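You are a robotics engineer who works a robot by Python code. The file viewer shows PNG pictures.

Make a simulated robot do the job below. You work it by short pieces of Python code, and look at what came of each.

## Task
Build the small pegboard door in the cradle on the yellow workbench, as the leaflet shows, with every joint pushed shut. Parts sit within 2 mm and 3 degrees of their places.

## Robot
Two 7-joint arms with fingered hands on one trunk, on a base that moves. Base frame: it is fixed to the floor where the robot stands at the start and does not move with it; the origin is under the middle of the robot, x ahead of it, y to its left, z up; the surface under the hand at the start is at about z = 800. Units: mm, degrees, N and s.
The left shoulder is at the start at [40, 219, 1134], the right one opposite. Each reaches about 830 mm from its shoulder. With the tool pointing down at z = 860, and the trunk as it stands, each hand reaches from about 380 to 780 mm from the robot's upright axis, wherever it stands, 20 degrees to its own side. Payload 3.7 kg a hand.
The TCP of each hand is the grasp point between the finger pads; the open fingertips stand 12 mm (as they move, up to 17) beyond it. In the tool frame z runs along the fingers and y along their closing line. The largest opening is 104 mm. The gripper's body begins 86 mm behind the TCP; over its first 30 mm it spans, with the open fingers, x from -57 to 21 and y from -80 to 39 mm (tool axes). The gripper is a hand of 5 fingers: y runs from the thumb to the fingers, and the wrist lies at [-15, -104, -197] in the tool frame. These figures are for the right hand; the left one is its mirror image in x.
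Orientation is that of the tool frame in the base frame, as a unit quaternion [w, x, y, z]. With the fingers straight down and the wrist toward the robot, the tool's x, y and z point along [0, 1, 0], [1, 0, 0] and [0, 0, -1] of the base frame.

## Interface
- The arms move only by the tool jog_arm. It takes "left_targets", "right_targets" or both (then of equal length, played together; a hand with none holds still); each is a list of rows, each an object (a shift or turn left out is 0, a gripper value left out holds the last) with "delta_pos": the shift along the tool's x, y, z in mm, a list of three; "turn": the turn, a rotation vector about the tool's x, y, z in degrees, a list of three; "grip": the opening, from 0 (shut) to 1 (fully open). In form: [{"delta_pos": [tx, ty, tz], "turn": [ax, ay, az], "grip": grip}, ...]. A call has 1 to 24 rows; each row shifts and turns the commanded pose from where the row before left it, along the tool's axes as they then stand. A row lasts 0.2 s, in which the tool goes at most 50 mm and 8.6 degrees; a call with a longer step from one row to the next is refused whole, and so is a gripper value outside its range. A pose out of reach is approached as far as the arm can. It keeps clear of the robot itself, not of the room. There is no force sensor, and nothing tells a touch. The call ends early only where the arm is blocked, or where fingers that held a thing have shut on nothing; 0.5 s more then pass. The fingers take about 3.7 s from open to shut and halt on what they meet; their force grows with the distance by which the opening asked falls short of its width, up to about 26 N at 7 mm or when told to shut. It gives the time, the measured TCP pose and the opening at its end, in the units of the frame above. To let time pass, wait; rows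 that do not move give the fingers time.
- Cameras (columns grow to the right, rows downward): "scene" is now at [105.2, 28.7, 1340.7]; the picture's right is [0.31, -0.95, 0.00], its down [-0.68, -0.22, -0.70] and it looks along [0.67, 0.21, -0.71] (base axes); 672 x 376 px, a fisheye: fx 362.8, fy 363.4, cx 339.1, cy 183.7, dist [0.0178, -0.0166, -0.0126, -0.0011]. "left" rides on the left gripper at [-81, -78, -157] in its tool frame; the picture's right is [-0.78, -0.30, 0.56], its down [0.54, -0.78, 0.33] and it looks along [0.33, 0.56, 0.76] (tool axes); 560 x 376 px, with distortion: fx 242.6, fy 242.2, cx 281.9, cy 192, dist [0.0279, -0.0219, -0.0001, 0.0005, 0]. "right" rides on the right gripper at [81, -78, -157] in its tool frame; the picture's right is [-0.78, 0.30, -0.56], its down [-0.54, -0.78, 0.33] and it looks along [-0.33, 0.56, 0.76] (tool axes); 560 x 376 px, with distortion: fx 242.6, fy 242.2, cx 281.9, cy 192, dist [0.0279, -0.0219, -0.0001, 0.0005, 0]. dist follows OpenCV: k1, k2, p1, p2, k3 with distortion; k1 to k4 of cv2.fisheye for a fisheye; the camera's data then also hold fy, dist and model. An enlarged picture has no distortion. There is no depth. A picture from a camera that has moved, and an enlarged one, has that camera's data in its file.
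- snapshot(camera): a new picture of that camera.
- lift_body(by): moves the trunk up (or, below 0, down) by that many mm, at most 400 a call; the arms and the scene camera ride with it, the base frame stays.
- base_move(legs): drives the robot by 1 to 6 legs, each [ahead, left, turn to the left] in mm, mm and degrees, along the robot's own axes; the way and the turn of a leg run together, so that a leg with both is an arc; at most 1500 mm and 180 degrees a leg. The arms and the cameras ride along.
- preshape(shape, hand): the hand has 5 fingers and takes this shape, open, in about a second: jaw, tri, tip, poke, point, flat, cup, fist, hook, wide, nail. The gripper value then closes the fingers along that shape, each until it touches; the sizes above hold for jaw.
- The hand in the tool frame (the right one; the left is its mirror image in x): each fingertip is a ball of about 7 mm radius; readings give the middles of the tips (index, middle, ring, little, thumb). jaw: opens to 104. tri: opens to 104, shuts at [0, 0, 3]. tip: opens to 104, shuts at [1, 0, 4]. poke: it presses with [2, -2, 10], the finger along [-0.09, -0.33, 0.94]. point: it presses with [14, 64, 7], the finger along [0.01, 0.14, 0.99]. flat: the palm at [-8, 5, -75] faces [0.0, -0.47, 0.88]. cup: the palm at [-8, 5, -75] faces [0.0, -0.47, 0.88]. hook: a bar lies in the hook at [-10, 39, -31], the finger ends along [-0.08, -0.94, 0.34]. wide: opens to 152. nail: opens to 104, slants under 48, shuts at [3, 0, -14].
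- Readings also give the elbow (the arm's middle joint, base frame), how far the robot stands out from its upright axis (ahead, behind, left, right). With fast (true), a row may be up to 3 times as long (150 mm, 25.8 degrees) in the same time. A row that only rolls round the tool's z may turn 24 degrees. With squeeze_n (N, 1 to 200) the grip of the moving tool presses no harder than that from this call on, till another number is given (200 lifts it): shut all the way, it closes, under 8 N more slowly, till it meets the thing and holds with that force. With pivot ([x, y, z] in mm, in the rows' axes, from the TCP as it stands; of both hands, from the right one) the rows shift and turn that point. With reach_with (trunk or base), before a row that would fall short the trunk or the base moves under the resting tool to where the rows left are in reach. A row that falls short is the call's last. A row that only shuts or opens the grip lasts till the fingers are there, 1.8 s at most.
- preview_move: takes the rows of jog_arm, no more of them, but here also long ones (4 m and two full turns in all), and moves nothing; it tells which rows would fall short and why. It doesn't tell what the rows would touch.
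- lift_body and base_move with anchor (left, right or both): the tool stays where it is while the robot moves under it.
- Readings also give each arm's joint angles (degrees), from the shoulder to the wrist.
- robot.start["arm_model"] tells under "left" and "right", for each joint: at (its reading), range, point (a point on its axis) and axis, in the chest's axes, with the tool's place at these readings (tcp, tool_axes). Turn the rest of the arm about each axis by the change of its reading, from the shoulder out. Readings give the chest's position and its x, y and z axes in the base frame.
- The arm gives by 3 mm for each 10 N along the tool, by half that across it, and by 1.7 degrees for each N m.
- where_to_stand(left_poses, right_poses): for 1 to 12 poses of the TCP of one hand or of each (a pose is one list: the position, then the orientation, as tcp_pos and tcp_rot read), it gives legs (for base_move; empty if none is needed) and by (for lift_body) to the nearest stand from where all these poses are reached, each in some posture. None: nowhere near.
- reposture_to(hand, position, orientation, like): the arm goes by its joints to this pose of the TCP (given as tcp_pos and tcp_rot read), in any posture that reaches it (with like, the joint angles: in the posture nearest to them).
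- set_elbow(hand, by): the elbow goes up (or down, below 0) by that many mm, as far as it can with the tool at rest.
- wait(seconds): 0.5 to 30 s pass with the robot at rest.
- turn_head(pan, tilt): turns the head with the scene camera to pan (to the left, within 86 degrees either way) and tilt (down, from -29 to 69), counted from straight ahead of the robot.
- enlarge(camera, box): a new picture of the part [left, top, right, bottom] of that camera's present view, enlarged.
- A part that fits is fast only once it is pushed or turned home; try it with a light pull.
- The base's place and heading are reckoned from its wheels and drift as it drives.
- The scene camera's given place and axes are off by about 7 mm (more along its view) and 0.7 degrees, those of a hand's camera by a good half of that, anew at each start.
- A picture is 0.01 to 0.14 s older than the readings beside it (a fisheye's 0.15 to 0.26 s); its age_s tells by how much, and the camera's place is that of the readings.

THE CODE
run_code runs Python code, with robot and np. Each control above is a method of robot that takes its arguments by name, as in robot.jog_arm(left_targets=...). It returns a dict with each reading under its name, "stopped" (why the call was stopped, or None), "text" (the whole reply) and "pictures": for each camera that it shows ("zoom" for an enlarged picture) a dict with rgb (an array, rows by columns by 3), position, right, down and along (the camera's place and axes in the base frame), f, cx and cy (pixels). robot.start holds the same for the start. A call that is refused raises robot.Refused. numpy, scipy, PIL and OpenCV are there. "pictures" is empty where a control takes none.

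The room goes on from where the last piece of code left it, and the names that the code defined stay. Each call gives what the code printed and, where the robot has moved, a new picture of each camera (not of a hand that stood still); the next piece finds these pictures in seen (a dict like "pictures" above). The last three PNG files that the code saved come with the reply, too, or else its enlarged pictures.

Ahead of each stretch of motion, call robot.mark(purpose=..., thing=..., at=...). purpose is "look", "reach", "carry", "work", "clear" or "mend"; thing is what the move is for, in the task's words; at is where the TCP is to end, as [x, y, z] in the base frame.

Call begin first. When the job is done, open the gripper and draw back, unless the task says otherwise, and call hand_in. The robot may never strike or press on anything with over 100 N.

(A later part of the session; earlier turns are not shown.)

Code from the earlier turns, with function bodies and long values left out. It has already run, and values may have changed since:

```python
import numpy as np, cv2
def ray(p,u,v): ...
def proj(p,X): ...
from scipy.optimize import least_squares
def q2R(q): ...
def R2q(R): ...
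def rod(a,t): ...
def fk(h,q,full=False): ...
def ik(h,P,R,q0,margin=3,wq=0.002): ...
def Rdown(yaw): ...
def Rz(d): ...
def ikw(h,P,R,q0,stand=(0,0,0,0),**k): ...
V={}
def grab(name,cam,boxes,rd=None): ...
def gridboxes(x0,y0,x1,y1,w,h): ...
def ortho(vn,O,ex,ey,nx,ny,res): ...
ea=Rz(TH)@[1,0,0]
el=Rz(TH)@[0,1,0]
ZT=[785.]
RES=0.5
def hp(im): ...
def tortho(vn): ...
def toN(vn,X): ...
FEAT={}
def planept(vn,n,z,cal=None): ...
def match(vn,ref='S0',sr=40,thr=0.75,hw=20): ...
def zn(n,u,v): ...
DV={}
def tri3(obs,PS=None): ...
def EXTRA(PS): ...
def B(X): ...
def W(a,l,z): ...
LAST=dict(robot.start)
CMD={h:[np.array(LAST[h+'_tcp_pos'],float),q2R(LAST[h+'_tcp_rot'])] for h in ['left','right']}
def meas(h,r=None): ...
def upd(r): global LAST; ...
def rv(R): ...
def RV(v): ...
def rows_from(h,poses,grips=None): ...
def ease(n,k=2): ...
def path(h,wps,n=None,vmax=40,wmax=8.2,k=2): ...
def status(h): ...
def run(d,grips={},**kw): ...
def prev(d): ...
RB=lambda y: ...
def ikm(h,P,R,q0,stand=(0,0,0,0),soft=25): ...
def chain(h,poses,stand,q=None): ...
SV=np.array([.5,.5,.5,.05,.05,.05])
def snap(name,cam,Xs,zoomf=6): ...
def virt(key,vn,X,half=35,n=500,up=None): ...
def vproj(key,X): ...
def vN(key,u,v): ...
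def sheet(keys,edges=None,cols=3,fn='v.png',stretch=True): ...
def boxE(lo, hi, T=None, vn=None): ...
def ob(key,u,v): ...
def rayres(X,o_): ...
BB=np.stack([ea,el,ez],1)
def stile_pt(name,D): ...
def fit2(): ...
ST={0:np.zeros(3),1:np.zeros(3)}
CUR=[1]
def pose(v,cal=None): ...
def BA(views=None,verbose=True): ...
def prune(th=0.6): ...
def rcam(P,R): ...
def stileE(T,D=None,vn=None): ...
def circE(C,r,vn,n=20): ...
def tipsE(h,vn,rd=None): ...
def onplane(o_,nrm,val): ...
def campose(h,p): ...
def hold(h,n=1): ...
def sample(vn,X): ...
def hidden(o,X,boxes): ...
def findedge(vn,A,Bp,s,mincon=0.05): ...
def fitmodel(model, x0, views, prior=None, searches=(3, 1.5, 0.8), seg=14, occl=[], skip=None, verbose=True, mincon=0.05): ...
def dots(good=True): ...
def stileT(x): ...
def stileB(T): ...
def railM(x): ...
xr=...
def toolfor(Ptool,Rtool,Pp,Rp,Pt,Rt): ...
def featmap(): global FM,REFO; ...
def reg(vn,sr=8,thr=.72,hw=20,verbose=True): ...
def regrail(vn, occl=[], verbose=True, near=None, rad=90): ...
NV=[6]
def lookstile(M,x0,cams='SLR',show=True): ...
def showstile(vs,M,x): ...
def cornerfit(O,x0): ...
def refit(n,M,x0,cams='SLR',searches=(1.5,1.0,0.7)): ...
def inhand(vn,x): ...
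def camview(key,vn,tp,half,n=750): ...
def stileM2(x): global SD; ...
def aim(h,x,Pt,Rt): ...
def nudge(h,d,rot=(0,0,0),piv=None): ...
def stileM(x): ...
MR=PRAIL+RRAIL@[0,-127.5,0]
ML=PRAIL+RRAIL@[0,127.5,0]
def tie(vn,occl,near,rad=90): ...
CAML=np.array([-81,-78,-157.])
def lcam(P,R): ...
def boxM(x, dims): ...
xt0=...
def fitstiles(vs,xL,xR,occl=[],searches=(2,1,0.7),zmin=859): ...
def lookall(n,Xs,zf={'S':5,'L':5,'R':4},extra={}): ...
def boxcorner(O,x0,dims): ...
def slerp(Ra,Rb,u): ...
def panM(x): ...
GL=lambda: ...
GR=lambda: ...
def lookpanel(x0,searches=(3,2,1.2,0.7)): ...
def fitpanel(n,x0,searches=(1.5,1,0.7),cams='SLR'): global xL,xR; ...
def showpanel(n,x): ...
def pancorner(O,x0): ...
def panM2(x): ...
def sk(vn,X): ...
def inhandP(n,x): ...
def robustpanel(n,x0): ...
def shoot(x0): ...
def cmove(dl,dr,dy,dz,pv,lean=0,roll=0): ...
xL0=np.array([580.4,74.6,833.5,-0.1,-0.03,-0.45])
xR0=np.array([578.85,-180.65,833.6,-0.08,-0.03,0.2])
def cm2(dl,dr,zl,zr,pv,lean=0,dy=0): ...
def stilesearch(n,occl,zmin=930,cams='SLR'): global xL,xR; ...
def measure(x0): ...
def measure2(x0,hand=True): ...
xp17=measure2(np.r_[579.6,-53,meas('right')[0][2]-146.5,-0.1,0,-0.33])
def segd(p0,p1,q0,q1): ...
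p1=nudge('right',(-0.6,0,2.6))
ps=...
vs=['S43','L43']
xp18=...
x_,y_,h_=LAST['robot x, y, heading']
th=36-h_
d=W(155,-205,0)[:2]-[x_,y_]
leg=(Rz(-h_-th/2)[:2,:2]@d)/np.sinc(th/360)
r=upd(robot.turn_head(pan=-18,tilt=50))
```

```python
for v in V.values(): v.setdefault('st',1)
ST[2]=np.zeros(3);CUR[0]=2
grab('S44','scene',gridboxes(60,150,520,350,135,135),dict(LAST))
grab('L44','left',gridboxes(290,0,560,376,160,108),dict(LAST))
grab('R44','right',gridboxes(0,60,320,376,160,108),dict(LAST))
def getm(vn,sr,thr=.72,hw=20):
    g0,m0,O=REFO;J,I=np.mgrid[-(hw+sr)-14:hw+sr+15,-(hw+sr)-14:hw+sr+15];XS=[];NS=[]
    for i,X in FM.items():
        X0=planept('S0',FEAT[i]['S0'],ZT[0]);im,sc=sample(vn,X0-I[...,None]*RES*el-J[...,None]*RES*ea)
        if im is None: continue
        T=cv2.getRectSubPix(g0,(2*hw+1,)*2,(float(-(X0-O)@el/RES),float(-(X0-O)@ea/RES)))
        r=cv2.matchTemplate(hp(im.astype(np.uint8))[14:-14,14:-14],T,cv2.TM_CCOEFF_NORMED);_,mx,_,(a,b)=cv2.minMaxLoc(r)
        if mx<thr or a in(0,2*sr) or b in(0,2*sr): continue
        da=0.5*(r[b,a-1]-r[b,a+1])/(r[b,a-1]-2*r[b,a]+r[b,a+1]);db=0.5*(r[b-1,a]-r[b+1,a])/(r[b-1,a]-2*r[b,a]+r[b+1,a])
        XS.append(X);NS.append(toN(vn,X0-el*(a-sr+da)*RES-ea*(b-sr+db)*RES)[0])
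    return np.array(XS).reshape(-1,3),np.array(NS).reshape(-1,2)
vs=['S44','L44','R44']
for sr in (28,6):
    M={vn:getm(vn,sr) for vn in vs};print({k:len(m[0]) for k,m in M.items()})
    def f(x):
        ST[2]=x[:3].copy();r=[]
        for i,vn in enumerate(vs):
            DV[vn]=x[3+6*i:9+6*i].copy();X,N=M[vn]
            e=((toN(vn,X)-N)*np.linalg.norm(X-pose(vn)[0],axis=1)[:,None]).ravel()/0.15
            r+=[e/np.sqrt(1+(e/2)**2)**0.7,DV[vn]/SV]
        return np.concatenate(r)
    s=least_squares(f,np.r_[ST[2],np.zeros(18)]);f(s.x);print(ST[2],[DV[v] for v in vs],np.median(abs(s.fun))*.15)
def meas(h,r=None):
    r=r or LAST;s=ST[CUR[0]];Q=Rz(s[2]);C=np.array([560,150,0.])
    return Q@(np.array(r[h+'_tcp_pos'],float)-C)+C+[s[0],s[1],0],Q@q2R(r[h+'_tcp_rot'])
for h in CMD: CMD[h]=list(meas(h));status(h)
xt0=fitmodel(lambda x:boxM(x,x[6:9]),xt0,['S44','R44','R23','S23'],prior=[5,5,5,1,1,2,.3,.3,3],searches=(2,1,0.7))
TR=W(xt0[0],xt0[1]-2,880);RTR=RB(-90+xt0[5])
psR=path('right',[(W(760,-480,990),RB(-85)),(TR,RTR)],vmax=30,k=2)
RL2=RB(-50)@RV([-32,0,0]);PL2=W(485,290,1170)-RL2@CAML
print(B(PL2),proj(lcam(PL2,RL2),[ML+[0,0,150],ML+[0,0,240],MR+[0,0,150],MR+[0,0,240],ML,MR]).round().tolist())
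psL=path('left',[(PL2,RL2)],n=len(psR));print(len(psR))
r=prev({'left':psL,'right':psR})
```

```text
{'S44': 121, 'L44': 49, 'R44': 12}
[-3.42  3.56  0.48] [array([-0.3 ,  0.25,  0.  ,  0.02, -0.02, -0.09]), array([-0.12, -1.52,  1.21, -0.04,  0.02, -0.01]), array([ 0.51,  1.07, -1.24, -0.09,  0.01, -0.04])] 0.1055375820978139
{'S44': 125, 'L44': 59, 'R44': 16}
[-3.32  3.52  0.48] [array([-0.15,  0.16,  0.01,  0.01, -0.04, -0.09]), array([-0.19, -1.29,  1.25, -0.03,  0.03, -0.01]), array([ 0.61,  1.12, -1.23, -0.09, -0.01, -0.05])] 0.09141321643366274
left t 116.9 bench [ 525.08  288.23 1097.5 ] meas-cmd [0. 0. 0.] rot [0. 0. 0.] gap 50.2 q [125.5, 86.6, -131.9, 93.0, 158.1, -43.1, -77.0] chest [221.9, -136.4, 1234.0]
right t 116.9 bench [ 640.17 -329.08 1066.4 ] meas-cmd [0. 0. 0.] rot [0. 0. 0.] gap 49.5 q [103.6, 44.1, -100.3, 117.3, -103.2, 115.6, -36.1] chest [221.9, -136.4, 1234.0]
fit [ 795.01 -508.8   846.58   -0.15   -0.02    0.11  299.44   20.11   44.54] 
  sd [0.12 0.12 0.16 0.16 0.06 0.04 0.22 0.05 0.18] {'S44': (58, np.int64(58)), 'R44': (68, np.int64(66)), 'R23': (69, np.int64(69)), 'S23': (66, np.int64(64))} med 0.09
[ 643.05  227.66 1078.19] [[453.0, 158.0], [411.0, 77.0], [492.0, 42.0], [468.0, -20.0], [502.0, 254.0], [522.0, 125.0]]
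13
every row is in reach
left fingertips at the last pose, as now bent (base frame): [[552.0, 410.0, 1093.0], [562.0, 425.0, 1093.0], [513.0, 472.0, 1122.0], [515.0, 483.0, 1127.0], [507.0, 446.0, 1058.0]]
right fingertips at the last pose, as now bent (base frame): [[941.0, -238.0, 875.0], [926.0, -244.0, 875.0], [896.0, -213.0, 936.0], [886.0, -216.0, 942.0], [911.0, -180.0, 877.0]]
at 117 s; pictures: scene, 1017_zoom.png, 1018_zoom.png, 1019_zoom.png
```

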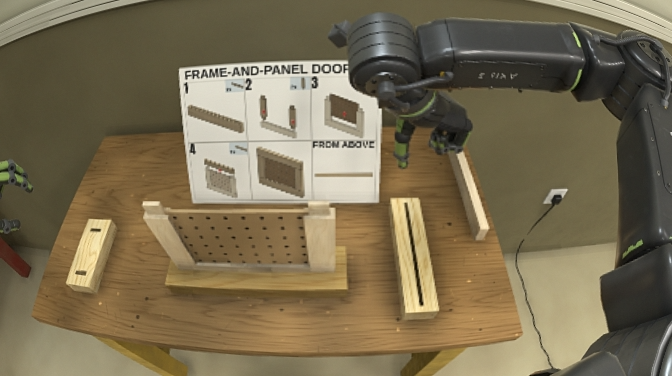

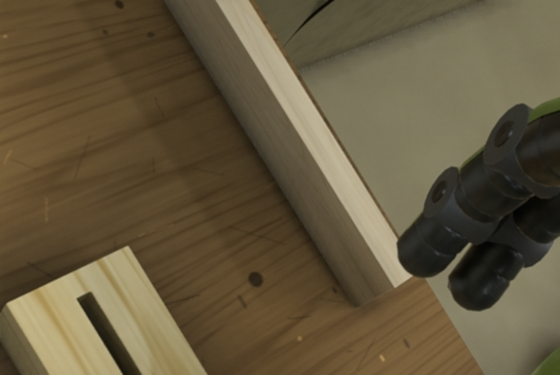

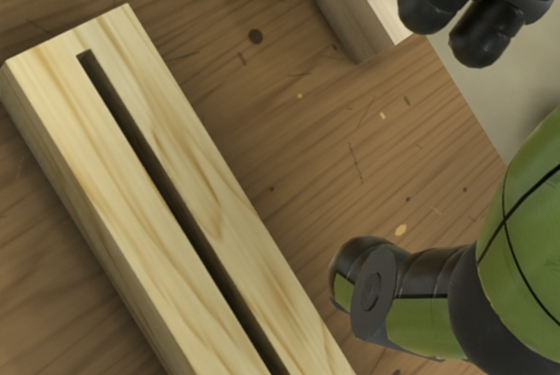

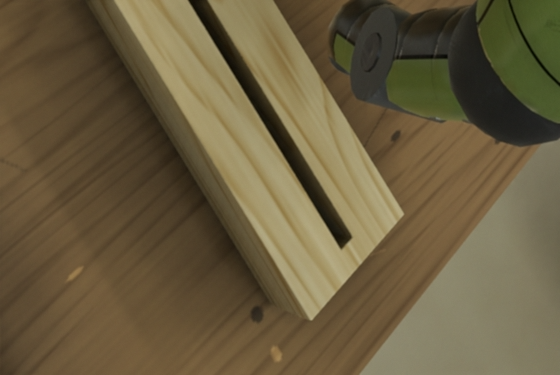

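```python
robot.mark(purpose='reach',thing='top rail',at=[float(x) for x in TR])
r=run({'left':psL,'right':psR});print(r['right_fingertips'])
P,R=meas('right')
grab('R45','right',gridboxes(0,100,420,376,180,120),dict(LAST));V['R45']['sv']=SV*2;reg('R45',sr=10)
snap('S45','scene',[P,W(650,-500,830),W(930,-500,830)],5);snap('S45','scene',[MR+W(-60,-60,-55),ML+W(100,100,-55)],3);reg('S45')
xt1=fitmodel(lambda x:boxM(x,[299.8,20.05,44.8]),xt0[:6],['S45','R45'],prior=[2,2,1,.3,.3,1],searches=(2,1,0.7))
print('rail in tool',R.T@(W(*xt1[:3])-P),R.T@(V['R45']['o']-P))
virt('a','R45',P-[0,0,15],70,750);virt('b','S45',P-[0,0,15],70,750)
sheet('ab',[(lambda vn:tipsE('right',vn),(255,0,0)),(lambda vn:boxE(*boxM(xt1,[299.8,20.05,44.8])[1][0],vn),(0,0,255))])
```

```text
left t 120.5 bench [ 643.85  226.63 1079.4 ] meas-cmd [ 0.8  -1.03  1.21] rot [-0.03  0.07  0.11] gap 50.2 q [88.3, 58.2, -95.9, 64.7, 162.0, -58.7, -85.5] chest [223.4, -136.5, 1234.8]
right t 120.5 bench [ 794.84 -510.17  879.8 ] meas-cmd [-0.17  0.63 -0.2 ] rot [ 0.38  0.17 -0.07] gap 49.5 q [86.5, 42.7, -117.6, 62.1, -107.7, 85.1, -48.5] chest [223.4, -136.5, 1234.8]
[[8.5, 31.9, 4.0], [-8.3, 31.7, 3.4], [-24.8, -7.6, -55.2], [-36.7, -8.2, -61.7], [-0.4, -32.7, 3.1]]
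R45 no features
S45 109 feat [ 0.41  0.03  0.24 -0.02 -0.01 -0.01] med 0.06
fit [ 792.86 -506.17  851.61   -0.54   -0.53    0.36] 
  sd [0.16 0.11 0.24 0.07 0.11 0.05] {'S45': (64, np.int64(64)), 'R45': (37, np.int64(35))} med 0.1
rail in tool [-1.9  -3.81 28.22] [  80.59  -70.26 -157.47]
at 121 s; pictures: scene, right, left, v.png
```

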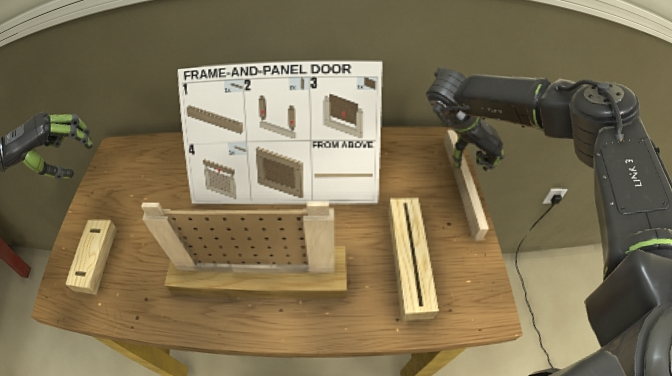

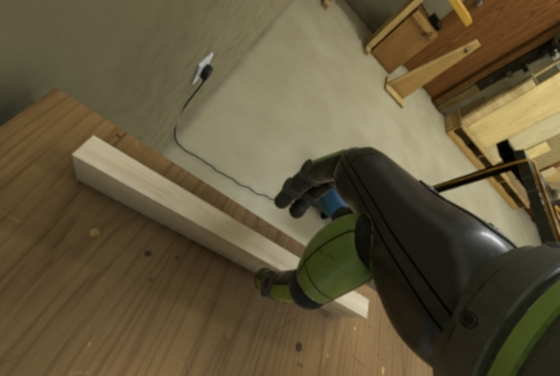

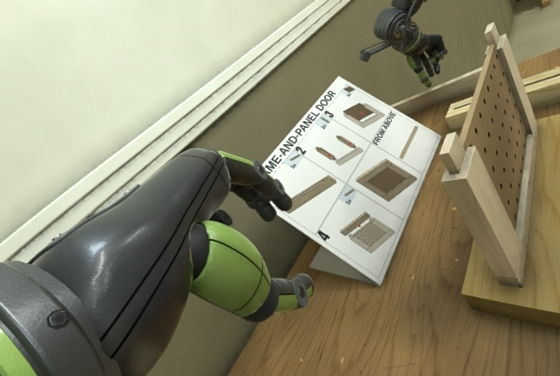

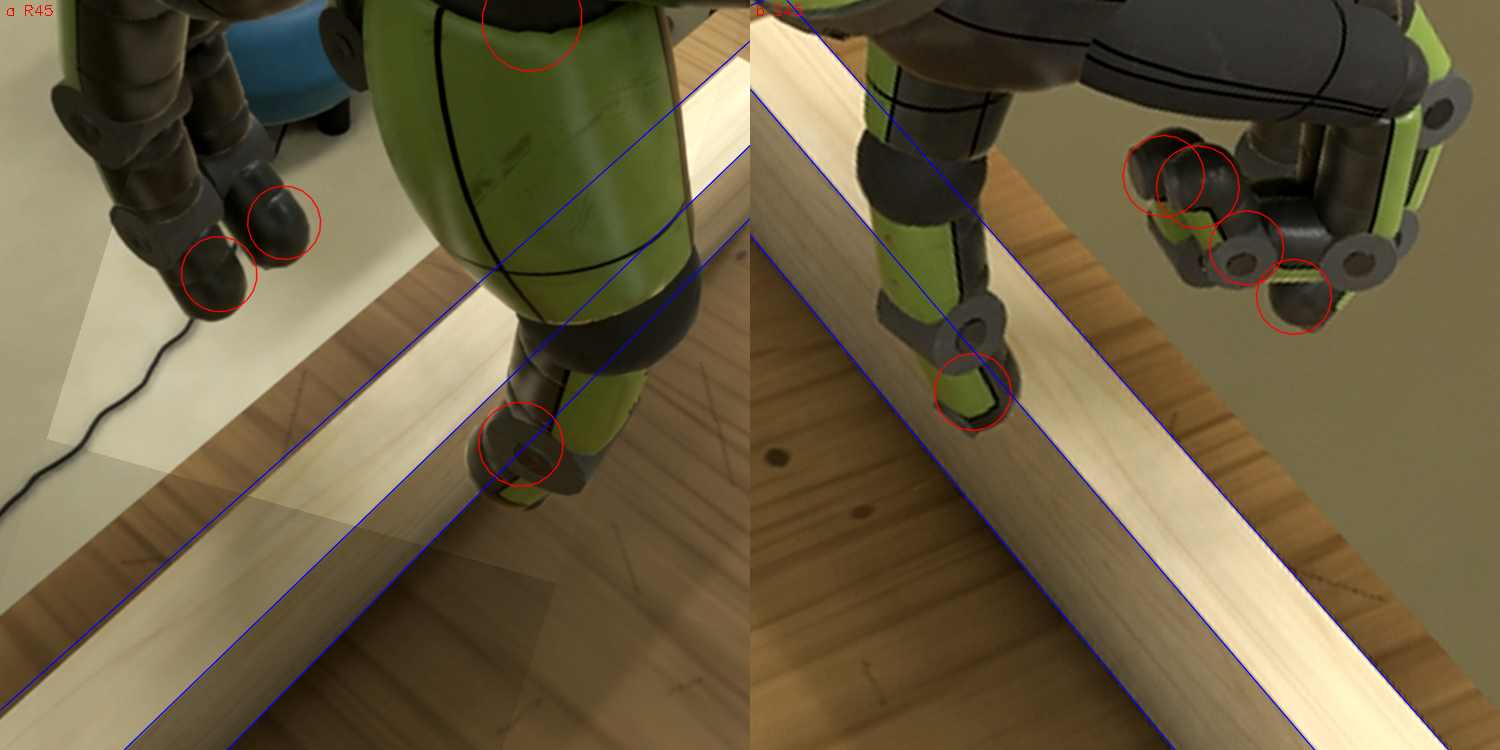

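```python
tg=nudge('right',(0,0,-45.5),(-0.3,-0.15,0))
robot.mark(purpose='reach',thing='top rail',at=[float(x) for x in tg[0]])
ps=path('right',[tg],vmax=16,k=1)
r=run({'right':ps+[tg]},{'right':list(np.linspace(0.48,0.36,len(ps)+1)[1:])+[0.36]});print(r['right_fingertips'])
r=run({'right':hold('right')},{'right':[0]});print(r['right_fingertips'])
if 8<r['right_finger_gap']<22:
    robot.mark(purpose='carry',thing='top rail to the frame',at=[float(x) for x in W(580,-53,1080)])
    r=run({'right':path('right',[nudge('right',(-10,0,70))],vmax=16,k=2)});print(r['right_fingertips'])
    r=upd(robot.wait(seconds=0.5));print(r['right_fingertips'])
    P,R=meas('right');cs=[P+W(a,0,-10) for a in (-115,0,115)]
    snap('R46','right',cs,2.5);snap('S46','scene',cs,5);snap('L46','left',cs,5)
    snap('S46','scene',[MR+W(-60,-60,-55),ML+W(100,100,-55)],3);reg('S46')
    snap('L46','left',[ML+W(100,0,-55),ML+W(20,120,-55),MR+W(100,0,-55)],3);reg('L46')
    for k,vn in zip('abc',['R46','L46','S46']): virt(k,vn,P-[0,0,10],165 if k!='a' else 200)
    sheet('abc')
```

```text
right t 121.6 bench [ 793.51 -511.5   834.8 ] meas-cmd [-1.5 -0.7  0.3] rot [-0.1  -0.13  0.04] gap 36.7 q [80.5, 39.4, -117.7, 56.3, -108.4, 80.5, -47.5] chest [223.5, -136.5, 1234.8]
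[[7.7, 25.2, 3.8], [-8.3, 26.7, 3.9], [-24.8, -7.6, -55.2], [-36.2, -7.8, -62.0], [-0.1, -26.1, 2.8]]
right t 123.3 bench [ 793.49 -511.28  834.9 ] meas-cmd [-1.52 -0.48  0.4 ] rot [ 0.02 -0.15  0.04] gap 17.3 q [80.5, 39.4, -117.7, 56.4, -108.4, 80.5, -47.4] chest [223.5, -136.5, 1234.8]
[[8.2, 15.0, 2.4], [-6.1, 15.2, 3.8], [-25.1, -6.8, -61.6], [-36.4, -8.1, -66.5], [0.7, -13.5, 1.8]]
right t 125.1 bench [ 783.95 -510.61  904.  ] meas-cmd [-1.06  0.19 -0.5 ] rot [ 0.04 -0.04  0.04] gap 15.8 q [89.8, 45.8, -117.2, 68.8, -108.8, 88.7, -46.5] chest [223.6, -136.7, 1234.8]
[[8.1, 15.7, 2.6], [-10.5, 14.0, 4.3], [-24.8, -4.1, -66.9], [-37.7, -6.1, -70.7], [-0.3, -13.7, 1.9]]
[[8.2, 14.4, 3.1], [-10.5, 14.0, 4.3], [-24.8, -4.1, -66.9], [-37.7, -6.1, -70.7], [-0.3, -13.7, 1.9]]
S46 104 feat [ 0.2  -0.07 -0.03 -0.02  0.01 -0.02] med 0.06
L46 26 feat [-0.24 -0.43  0.35  0.03  0.03 -0.04] med 0.11
at 126 s; pictures: scene, right, v.png
```

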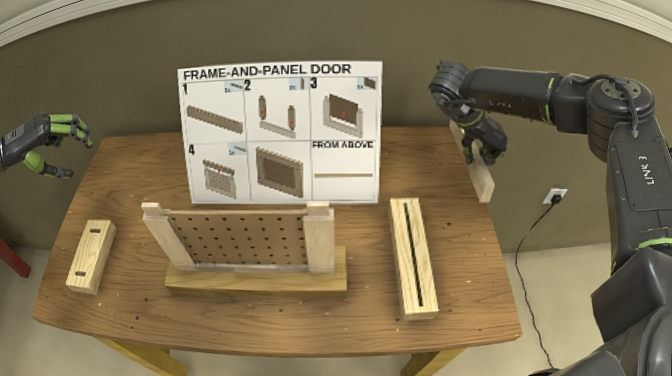

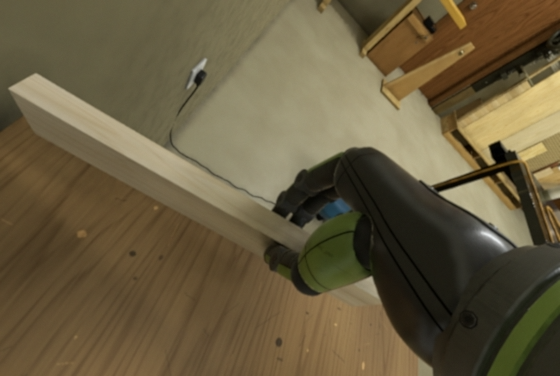

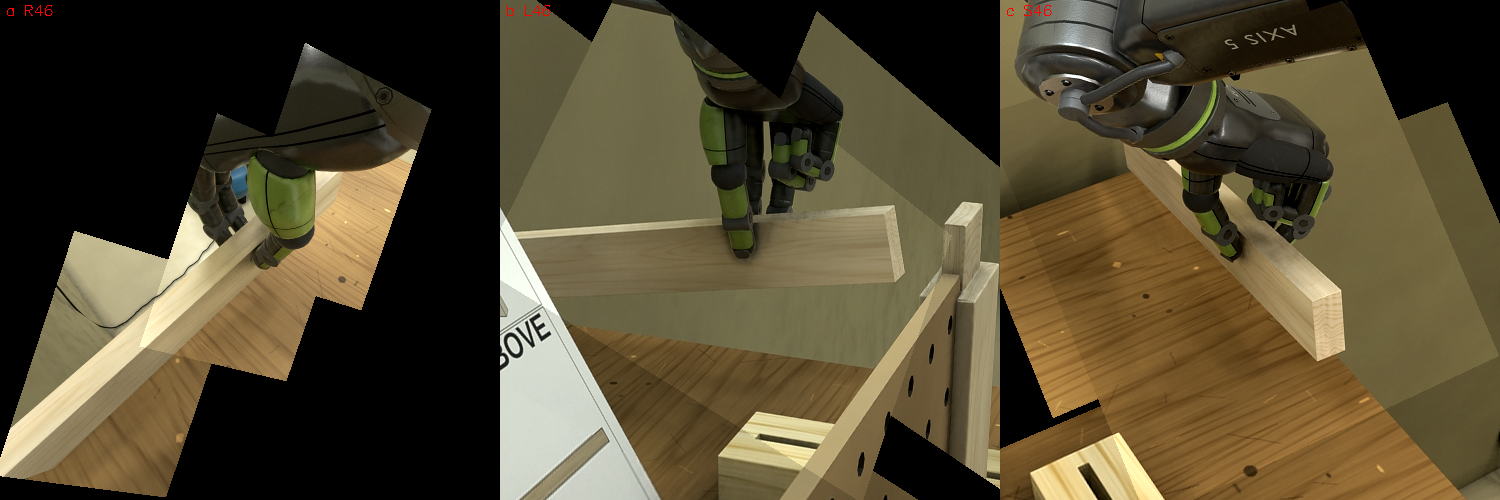

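```python
TD=[299.8,20.05,44.8]
O=[((-1,1,0),ob('b',884,209)),((-1,1,0),ob('c',1314,301)),((-1,1,1),ob('b',894,281)),((-1,1,1),ob('c',1319,361)),((-1,-1,0),ob('b',894,205)),((-1,-1,0),ob('c',1341,290))]
for i in (0,2,4): X,e=tri3(dict([o for s,o in O[i:i+2]]));print(B(X),np.linalg.norm(e,axis=1))
p=seen['right']
def rawob(vn,p,u,v):
    o,d=ray(p,u,v);c=np.array([d@p['right'],d@p['down'],d@p['along']]);return (vn,c[:2]/c[2])
O+=[((1,1,0),rawob('R46',p,8,89)),((1,-1,0),rawob('R46',p,36,73)),((1,1,1),rawob('R46',p,33,132))]
xt2=boxcorner(O,xt0[:6]+[-10,0,70,0,0,0],TD)
print(B(P))
grab('R46','right',[[0,30,200,165]])
xt2=fitmodel(lambda x:boxM(x,TD),xt2,['S46','R46','L46'],prior=[5,5,5,3,3,3],searches=(2,1,0.7))
for k,vn in zip('abc',['R46','L46','S46']): virt(k,vn,P+W(40*(k=='a'),0,-10),165 if k!='a' else 150)
sheet('abc',[(lambda vn:tipsE('right',vn),(255,0,0)),(lambda vn:boxE(*boxM(xt2,TD)[1][0],vn),(0,0,255))])
```

```text
[ 689.3  -495.67  935.07] [1.09 1.09]
[ 682.07 -496.71  888.88] [0.51 0.51]
[ 688.76 -515.15  933.12] [0.01 0.01]
corner fit [ 836.59 -513.42  906.69    0.07   10.36   -2.85] 0.58
[ 783.97 -510.83  903.7 ]
fit [ 836.64 -513.15  905.57   -0.48   10.65   -3.02] 
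  sd [0.09 0.06 0.05 0.11 0.03 0.03] {'S46': (32, np.int64(25)), 'R46': (52, np.int64(37)), 'L46': (63, np.int64(54))} med 0.17
at 126 s; pictures: v.png
```

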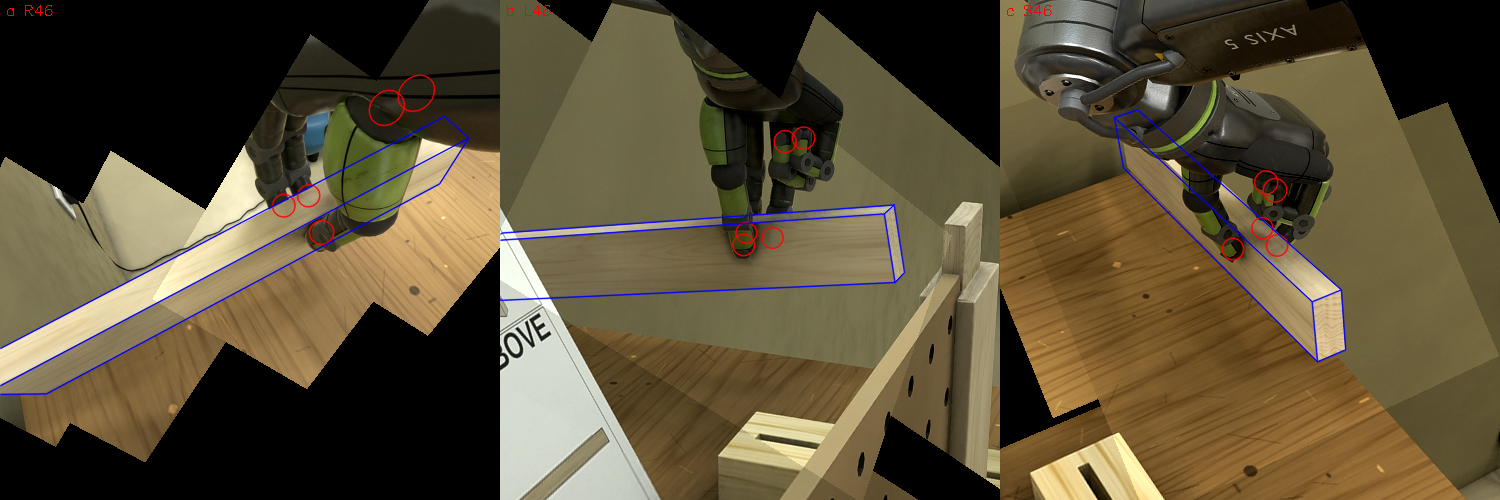

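```python
virt('a','R45',W(830,-509,840),190,750);virt('b','S45',W(795,-509,840),170,750)
virt('c','R44',W(795,-509,840),190,750);virt('d','S46',W(795,-509,870),170,750)
sheet('abcd',[(lambda vn:tipsE('right',vn,V[vn]['rd']),(255,0,0)),(lambda vn:boxE(*boxM(xt0,TD)[1][0],vn),(0,0,255))],cols=2)
a=robot.snapshot(camera='right');print(a['text'], a['pictures']['right']['age_s'])
```

```text
taken 0.029
at 126 s; pictures: v.png
```

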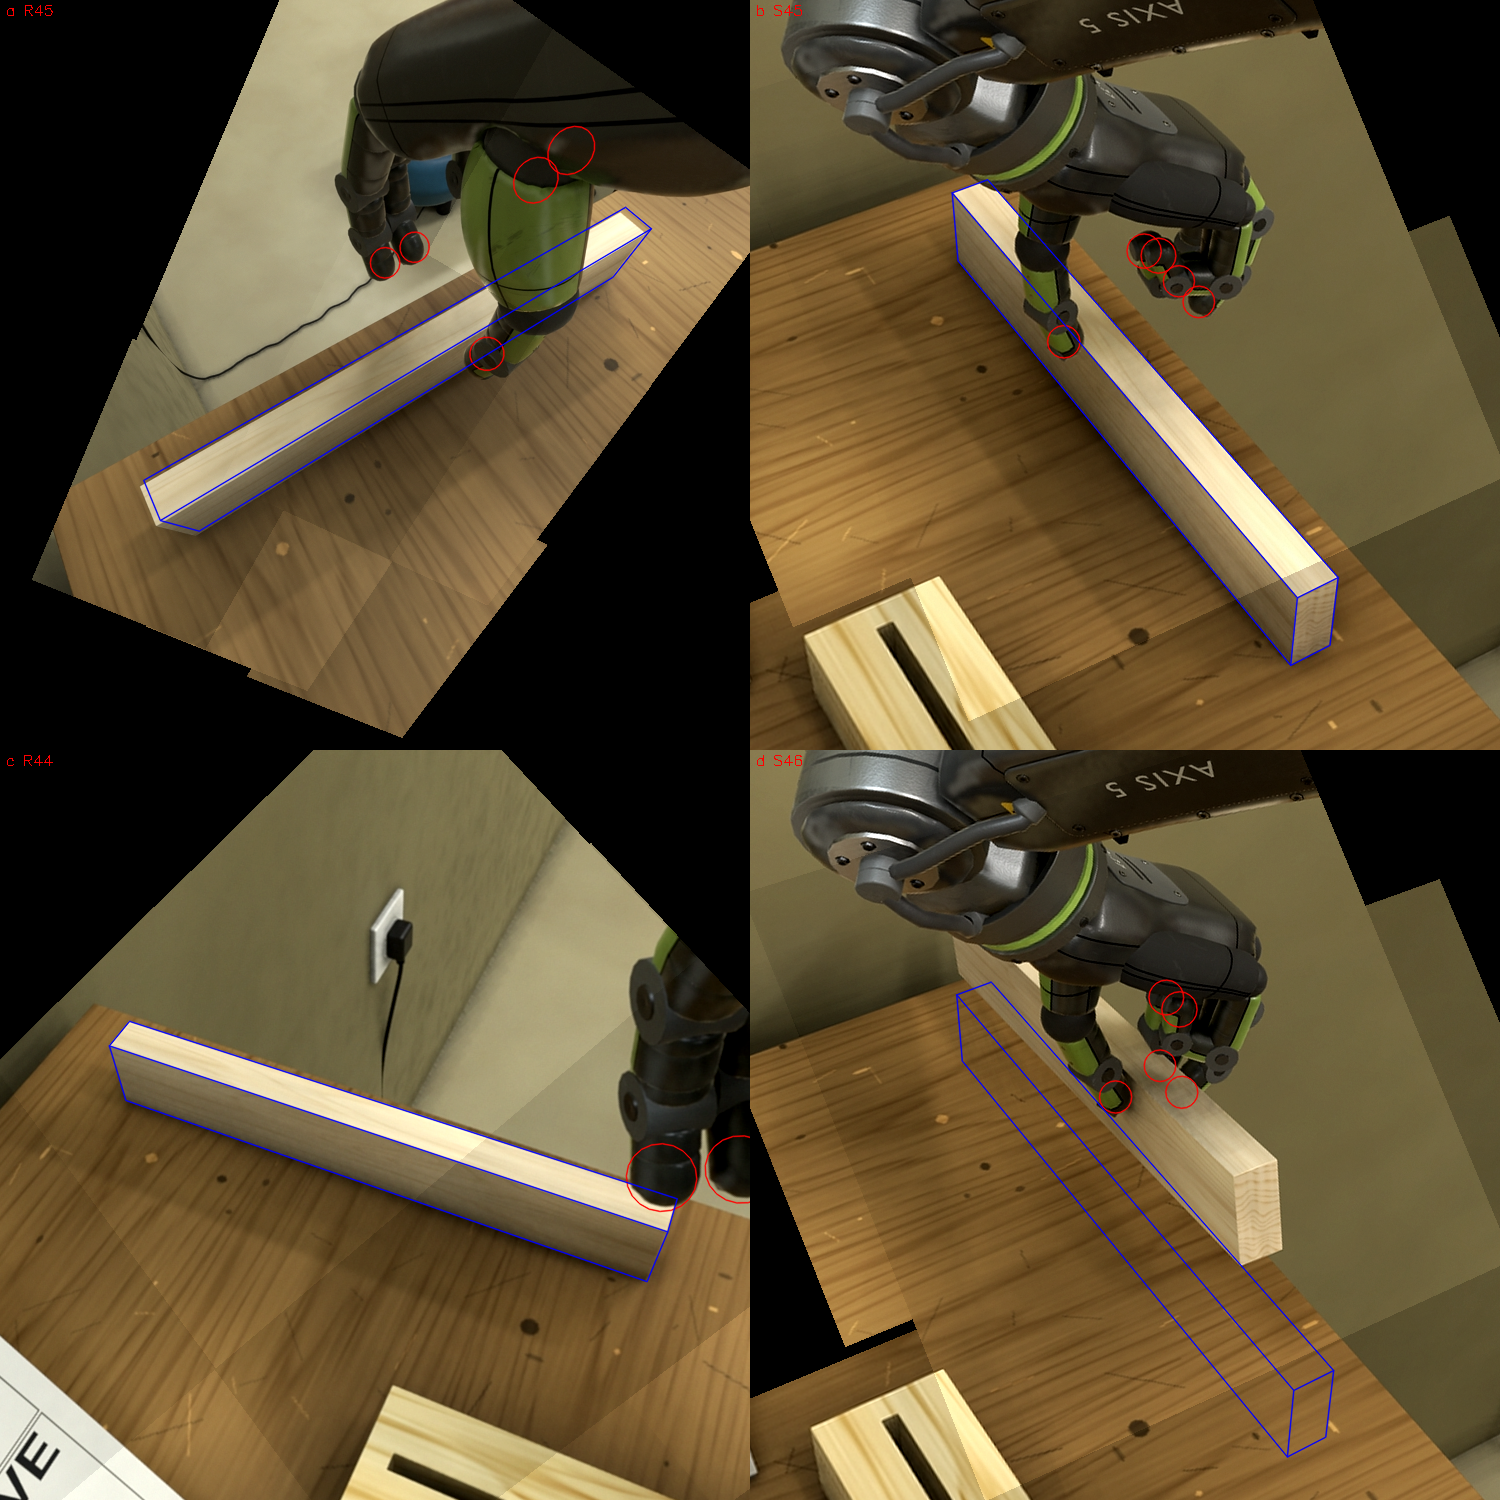

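```python
NV[0]=46
import inspect
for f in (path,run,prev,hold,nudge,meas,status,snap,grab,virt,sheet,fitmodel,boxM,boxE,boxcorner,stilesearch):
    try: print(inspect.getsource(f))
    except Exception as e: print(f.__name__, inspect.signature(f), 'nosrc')
print(status('right')); print(status('left'))
from PIL import Image
for c in ('scene','right','left'):
    r=robot.snapshot(camera=c)
    Image.fromarray(r['pictures'][c]['rgb']).resize((r['pictures'][c]['rgb'].shape[1]*2,752),Image.LANCZOS).save(f'now_{c}.png')
print(r['text'])
```

```text
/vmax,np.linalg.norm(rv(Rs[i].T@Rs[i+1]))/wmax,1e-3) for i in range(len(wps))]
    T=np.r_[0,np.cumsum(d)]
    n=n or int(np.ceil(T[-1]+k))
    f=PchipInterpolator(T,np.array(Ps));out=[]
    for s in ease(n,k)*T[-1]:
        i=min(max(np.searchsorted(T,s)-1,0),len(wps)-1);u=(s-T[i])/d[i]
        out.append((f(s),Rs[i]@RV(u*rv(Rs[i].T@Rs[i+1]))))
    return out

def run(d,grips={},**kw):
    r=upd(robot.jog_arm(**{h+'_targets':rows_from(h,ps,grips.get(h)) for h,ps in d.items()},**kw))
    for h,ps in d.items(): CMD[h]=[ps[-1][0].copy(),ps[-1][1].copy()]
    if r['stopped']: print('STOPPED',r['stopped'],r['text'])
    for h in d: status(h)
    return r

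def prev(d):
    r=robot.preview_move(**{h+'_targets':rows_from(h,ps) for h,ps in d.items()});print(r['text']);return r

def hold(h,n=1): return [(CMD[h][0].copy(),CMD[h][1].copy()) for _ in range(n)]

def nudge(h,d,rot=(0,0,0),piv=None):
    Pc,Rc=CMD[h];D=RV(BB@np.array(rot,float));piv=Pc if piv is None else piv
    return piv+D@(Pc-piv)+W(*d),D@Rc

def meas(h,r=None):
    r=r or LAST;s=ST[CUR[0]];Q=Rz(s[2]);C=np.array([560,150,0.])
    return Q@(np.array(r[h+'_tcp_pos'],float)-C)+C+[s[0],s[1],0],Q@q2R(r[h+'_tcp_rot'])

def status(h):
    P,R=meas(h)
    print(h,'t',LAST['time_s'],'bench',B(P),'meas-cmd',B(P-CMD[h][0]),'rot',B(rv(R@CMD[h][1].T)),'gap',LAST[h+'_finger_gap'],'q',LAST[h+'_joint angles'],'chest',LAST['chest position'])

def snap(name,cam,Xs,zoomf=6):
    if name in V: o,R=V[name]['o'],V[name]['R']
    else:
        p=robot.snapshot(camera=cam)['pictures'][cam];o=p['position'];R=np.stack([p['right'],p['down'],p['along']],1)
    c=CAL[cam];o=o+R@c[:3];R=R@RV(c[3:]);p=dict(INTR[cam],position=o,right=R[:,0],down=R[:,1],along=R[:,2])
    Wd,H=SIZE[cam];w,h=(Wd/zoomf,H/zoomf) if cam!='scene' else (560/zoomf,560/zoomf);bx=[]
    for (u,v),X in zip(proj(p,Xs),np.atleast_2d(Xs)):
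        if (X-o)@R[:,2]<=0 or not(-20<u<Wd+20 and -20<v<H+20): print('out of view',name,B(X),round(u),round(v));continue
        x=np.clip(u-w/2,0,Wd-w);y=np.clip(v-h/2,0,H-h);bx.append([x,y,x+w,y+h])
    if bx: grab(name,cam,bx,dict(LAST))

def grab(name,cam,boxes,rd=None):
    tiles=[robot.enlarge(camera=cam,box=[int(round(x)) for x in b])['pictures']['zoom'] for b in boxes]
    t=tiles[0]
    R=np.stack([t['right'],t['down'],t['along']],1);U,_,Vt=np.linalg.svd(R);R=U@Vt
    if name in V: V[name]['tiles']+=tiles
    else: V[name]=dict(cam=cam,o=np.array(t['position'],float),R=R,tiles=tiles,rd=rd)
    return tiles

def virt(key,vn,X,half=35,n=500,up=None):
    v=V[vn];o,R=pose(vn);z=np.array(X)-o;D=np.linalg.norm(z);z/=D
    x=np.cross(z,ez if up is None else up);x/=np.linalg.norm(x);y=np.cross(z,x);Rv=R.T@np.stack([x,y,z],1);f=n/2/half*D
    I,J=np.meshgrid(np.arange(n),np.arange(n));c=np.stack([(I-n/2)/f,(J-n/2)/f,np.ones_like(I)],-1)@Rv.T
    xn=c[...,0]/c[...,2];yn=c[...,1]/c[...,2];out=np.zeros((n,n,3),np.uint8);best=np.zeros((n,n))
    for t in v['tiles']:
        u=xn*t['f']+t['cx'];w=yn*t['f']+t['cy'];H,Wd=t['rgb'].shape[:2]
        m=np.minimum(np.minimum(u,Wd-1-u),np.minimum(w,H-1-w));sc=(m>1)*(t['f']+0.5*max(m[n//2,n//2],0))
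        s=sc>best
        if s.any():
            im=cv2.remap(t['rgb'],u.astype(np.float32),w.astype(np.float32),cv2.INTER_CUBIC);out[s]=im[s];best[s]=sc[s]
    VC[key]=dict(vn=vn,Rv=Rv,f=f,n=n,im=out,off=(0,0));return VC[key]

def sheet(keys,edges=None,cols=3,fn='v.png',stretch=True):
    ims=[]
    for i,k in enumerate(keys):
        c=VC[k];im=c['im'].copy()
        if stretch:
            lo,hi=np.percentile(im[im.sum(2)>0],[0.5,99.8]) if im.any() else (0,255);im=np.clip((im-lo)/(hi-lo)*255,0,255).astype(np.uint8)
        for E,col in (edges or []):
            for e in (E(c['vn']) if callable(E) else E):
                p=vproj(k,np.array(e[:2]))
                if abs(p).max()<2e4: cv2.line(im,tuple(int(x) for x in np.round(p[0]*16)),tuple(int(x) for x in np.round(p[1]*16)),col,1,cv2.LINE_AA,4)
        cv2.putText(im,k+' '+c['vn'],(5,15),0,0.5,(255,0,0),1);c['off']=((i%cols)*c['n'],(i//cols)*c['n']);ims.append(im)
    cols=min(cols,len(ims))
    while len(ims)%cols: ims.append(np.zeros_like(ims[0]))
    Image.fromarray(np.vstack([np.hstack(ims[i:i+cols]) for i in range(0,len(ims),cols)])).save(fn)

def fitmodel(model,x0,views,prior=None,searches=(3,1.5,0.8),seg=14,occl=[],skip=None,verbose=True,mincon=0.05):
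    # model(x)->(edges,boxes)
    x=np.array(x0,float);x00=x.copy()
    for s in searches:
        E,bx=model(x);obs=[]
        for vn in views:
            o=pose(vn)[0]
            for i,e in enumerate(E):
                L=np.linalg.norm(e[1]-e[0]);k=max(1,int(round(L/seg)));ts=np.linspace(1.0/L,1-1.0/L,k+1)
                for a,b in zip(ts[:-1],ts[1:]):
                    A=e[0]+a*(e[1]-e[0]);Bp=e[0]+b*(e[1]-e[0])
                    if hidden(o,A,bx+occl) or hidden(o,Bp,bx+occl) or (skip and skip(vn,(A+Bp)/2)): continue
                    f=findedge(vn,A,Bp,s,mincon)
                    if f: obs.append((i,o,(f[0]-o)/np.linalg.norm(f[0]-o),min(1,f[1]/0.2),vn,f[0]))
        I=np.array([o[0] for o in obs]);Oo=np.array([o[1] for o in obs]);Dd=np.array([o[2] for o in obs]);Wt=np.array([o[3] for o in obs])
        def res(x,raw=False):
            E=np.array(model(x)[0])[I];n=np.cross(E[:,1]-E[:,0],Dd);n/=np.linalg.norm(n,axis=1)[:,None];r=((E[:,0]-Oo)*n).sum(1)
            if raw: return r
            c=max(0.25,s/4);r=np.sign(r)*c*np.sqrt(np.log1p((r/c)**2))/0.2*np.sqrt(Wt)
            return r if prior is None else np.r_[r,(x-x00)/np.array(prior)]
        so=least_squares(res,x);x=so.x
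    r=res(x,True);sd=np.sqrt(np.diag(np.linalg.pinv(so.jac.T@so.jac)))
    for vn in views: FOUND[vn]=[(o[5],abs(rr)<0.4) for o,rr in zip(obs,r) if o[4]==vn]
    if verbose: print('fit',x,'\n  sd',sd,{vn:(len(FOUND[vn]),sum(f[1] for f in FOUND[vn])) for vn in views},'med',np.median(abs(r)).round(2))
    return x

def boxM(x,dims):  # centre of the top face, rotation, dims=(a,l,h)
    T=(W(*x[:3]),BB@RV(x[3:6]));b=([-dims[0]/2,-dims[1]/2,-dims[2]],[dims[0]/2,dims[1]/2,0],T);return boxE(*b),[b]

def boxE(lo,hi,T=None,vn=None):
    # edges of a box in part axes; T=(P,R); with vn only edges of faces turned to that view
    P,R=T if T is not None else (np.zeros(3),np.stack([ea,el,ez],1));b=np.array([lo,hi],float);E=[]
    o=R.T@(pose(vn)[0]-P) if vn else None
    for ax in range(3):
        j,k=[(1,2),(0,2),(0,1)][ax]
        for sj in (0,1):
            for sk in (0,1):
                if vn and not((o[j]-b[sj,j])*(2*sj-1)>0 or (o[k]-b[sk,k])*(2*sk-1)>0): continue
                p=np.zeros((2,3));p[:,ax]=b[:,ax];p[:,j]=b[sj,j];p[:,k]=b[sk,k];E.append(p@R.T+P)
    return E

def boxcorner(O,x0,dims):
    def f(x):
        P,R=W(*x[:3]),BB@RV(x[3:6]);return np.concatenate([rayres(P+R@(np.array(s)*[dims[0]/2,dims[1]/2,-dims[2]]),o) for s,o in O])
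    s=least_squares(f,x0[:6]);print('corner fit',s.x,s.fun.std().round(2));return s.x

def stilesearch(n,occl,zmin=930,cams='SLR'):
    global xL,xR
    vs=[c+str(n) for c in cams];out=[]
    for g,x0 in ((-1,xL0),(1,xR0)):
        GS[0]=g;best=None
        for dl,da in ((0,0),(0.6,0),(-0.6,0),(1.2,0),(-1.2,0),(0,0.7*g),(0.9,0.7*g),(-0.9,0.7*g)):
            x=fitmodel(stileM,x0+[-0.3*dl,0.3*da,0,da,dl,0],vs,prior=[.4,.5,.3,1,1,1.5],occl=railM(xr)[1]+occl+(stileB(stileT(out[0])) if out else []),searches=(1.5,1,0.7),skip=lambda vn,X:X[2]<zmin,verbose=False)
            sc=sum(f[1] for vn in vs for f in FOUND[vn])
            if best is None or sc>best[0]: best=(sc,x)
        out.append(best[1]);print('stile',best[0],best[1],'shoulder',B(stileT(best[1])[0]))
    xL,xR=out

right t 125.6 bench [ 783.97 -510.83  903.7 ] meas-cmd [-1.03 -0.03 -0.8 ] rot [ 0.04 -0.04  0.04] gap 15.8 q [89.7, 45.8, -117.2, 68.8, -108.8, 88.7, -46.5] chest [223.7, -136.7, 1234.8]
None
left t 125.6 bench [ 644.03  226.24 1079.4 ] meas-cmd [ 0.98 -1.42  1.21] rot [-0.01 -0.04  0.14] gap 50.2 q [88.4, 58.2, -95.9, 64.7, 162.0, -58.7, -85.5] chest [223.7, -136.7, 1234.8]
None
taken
at 126 s; pictures: now_scene.png, now_right.png, now_left.png
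```

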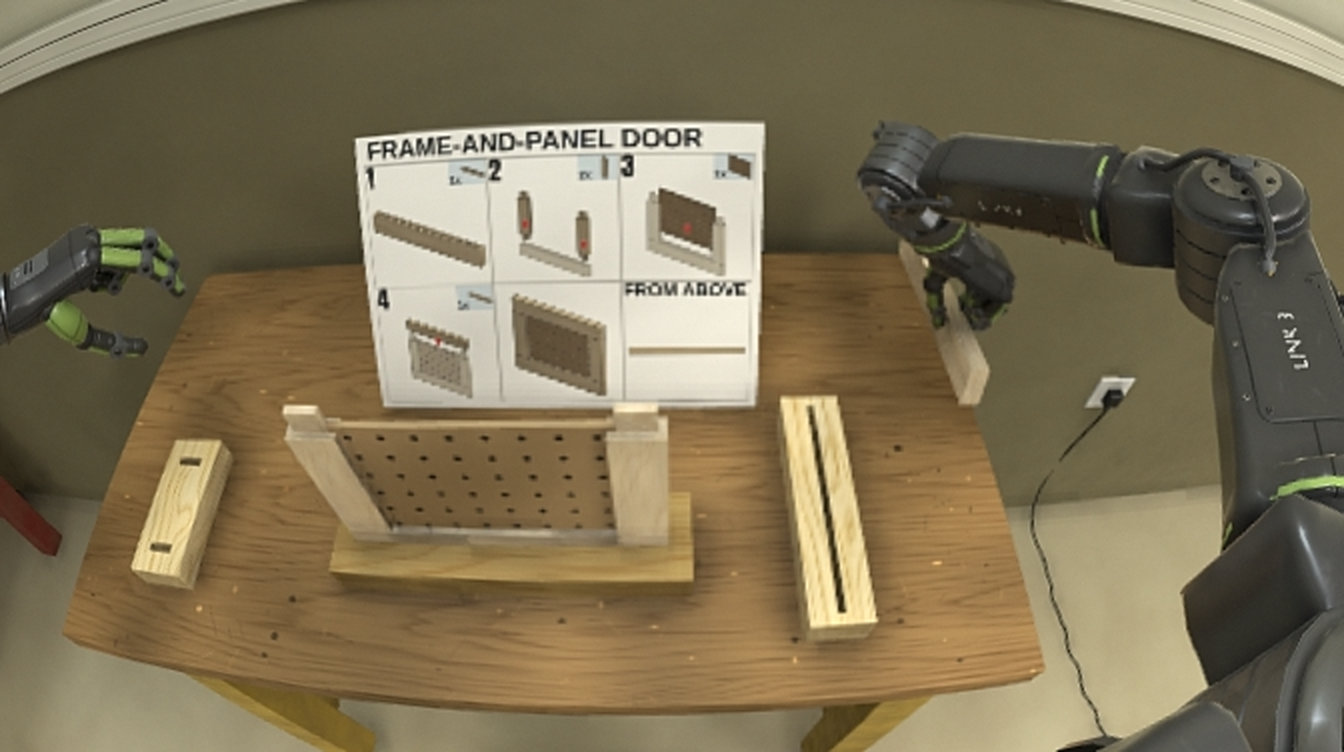

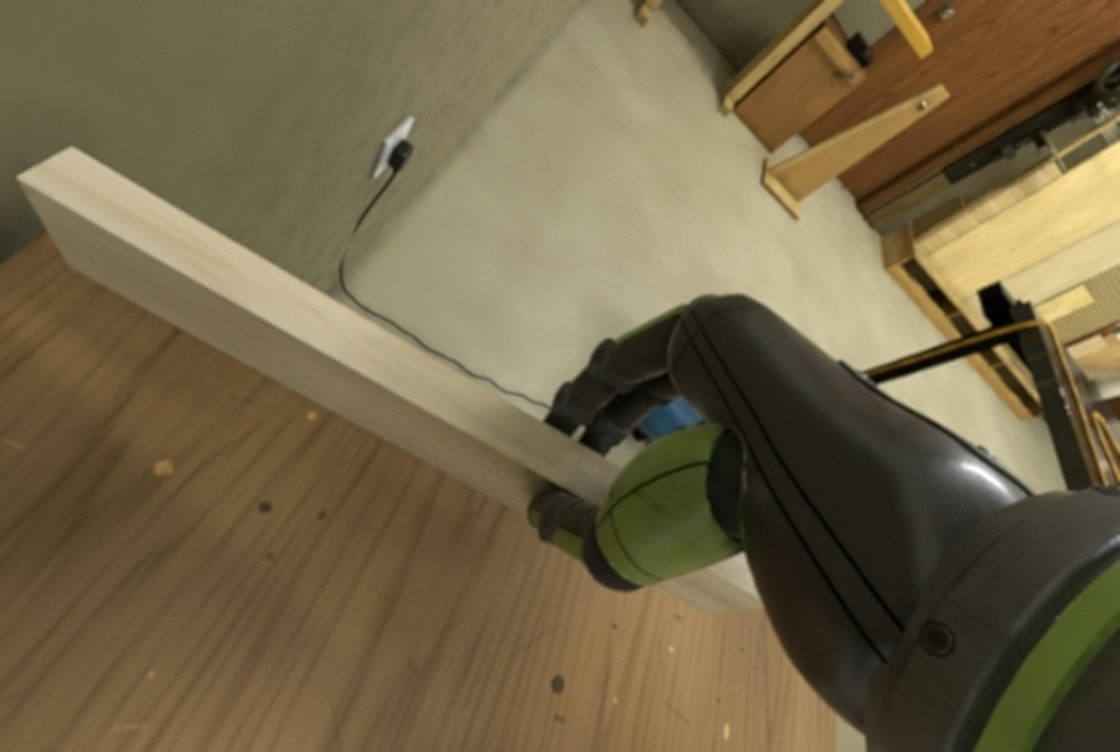

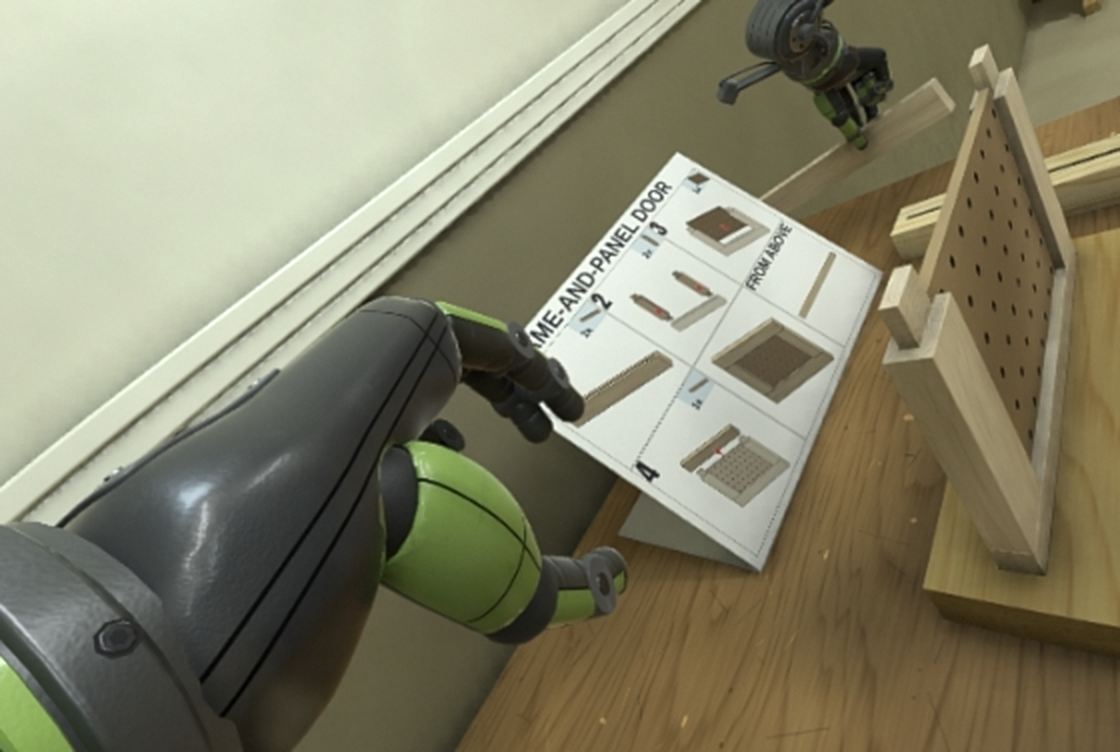

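```python
def Tof(x): return W(*x[:3]),BB@RV(x[3:6])
def xof(P,R): return np.r_[B(P),rv(BB.T@R)]
def relT(h,x):
    P,R=meas(h);p,r=Tof(x);return R.T@(p-P),R.T@r
def predx(h,rel):
    P,R=meas(h);return xof(P+R@rel[0],R@rel[1])
print(xt2,TD);relR=relT('right',xt2);print(relR)
im0=robot.snapshot(camera='right')['pictures']['right']['rgb']
Rl=RV(BB@np.array([0,-10.6,0]))@RB(-87)
ps=path('right',[(W(735,-488,925),Rl)],n=7)
r=prev({'right':ps})
print('rail will be',xof(ps[-1][0]+Rl@relR[0],Rl@relR[1]))
```

```text
[ 836.64 -513.15  905.57   -0.48   10.65   -3.02] [299.8, 20.05, 44.8]
(array([52.66,  2.47, -1.69]), array([[ 0.98,  0.05,  0.19],
       [ 0.06, -1.  ,  0.  ],
       [ 0.19,  0.01, -0.98]]))
every row is in reach
right fingertips at the last pose, as now bent (base frame): [[871.0, -221.0, 923.0], [855.0, -226.0, 919.0], [822.0, -220.0, 985.0], [810.0, -224.0, 987.0], [853.0, -197.0, 922.0]]
rail will be [ 786.51 -487.71  936.36   -0.48    0.23   -0.21]
at 126 s; pictures: scene
```

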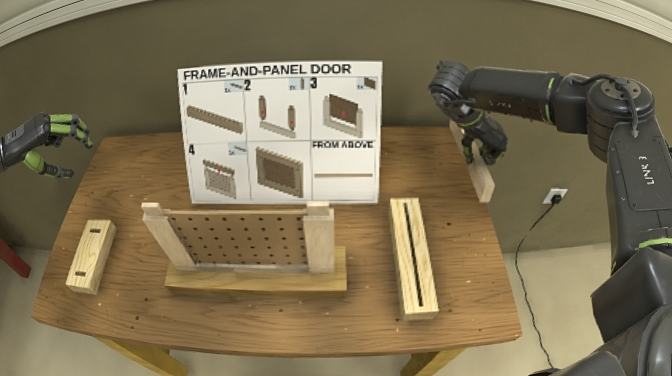

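```python
robot.mark(purpose='mend',thing='top rail',at=[float(x) for x in ps[-1][0]])
r=run({'right':ps})
im1=robot.snapshot(camera='right')['pictures']['right']['rgb']
print(LAST['right_fingertips'])
Image.fromarray(np.vstack([np.hstack([im0,im1])])).save('cmp.png')
Image.fromarray(((im0.astype(int)+im1)//2).astype(np.uint8)).resize((1120,752),Image.LANCZOS).save('blend.png')
```

```text
right t 127.5 bench [ 733.48 -488.12  924.1 ] meas-cmd [-1.52 -0.12 -0.9 ] rot [-0.02  0.16 -0.06] gap 15.4 q [94.4, 55.6, -118.7, 96.7, -119.2, 91.9, -27.0] chest [223.3, -136.9, 1234.8]
[[8.2, 14.4, 3.1], [-10.5, 14.0, 4.3], [-24.8, -4.1, -66.9], [-37.7, -6.1, -70.7], [-2.3, -14.3, 2.2]]
at 128 s; pictures: scene, right, cmp.png, blend.png
```

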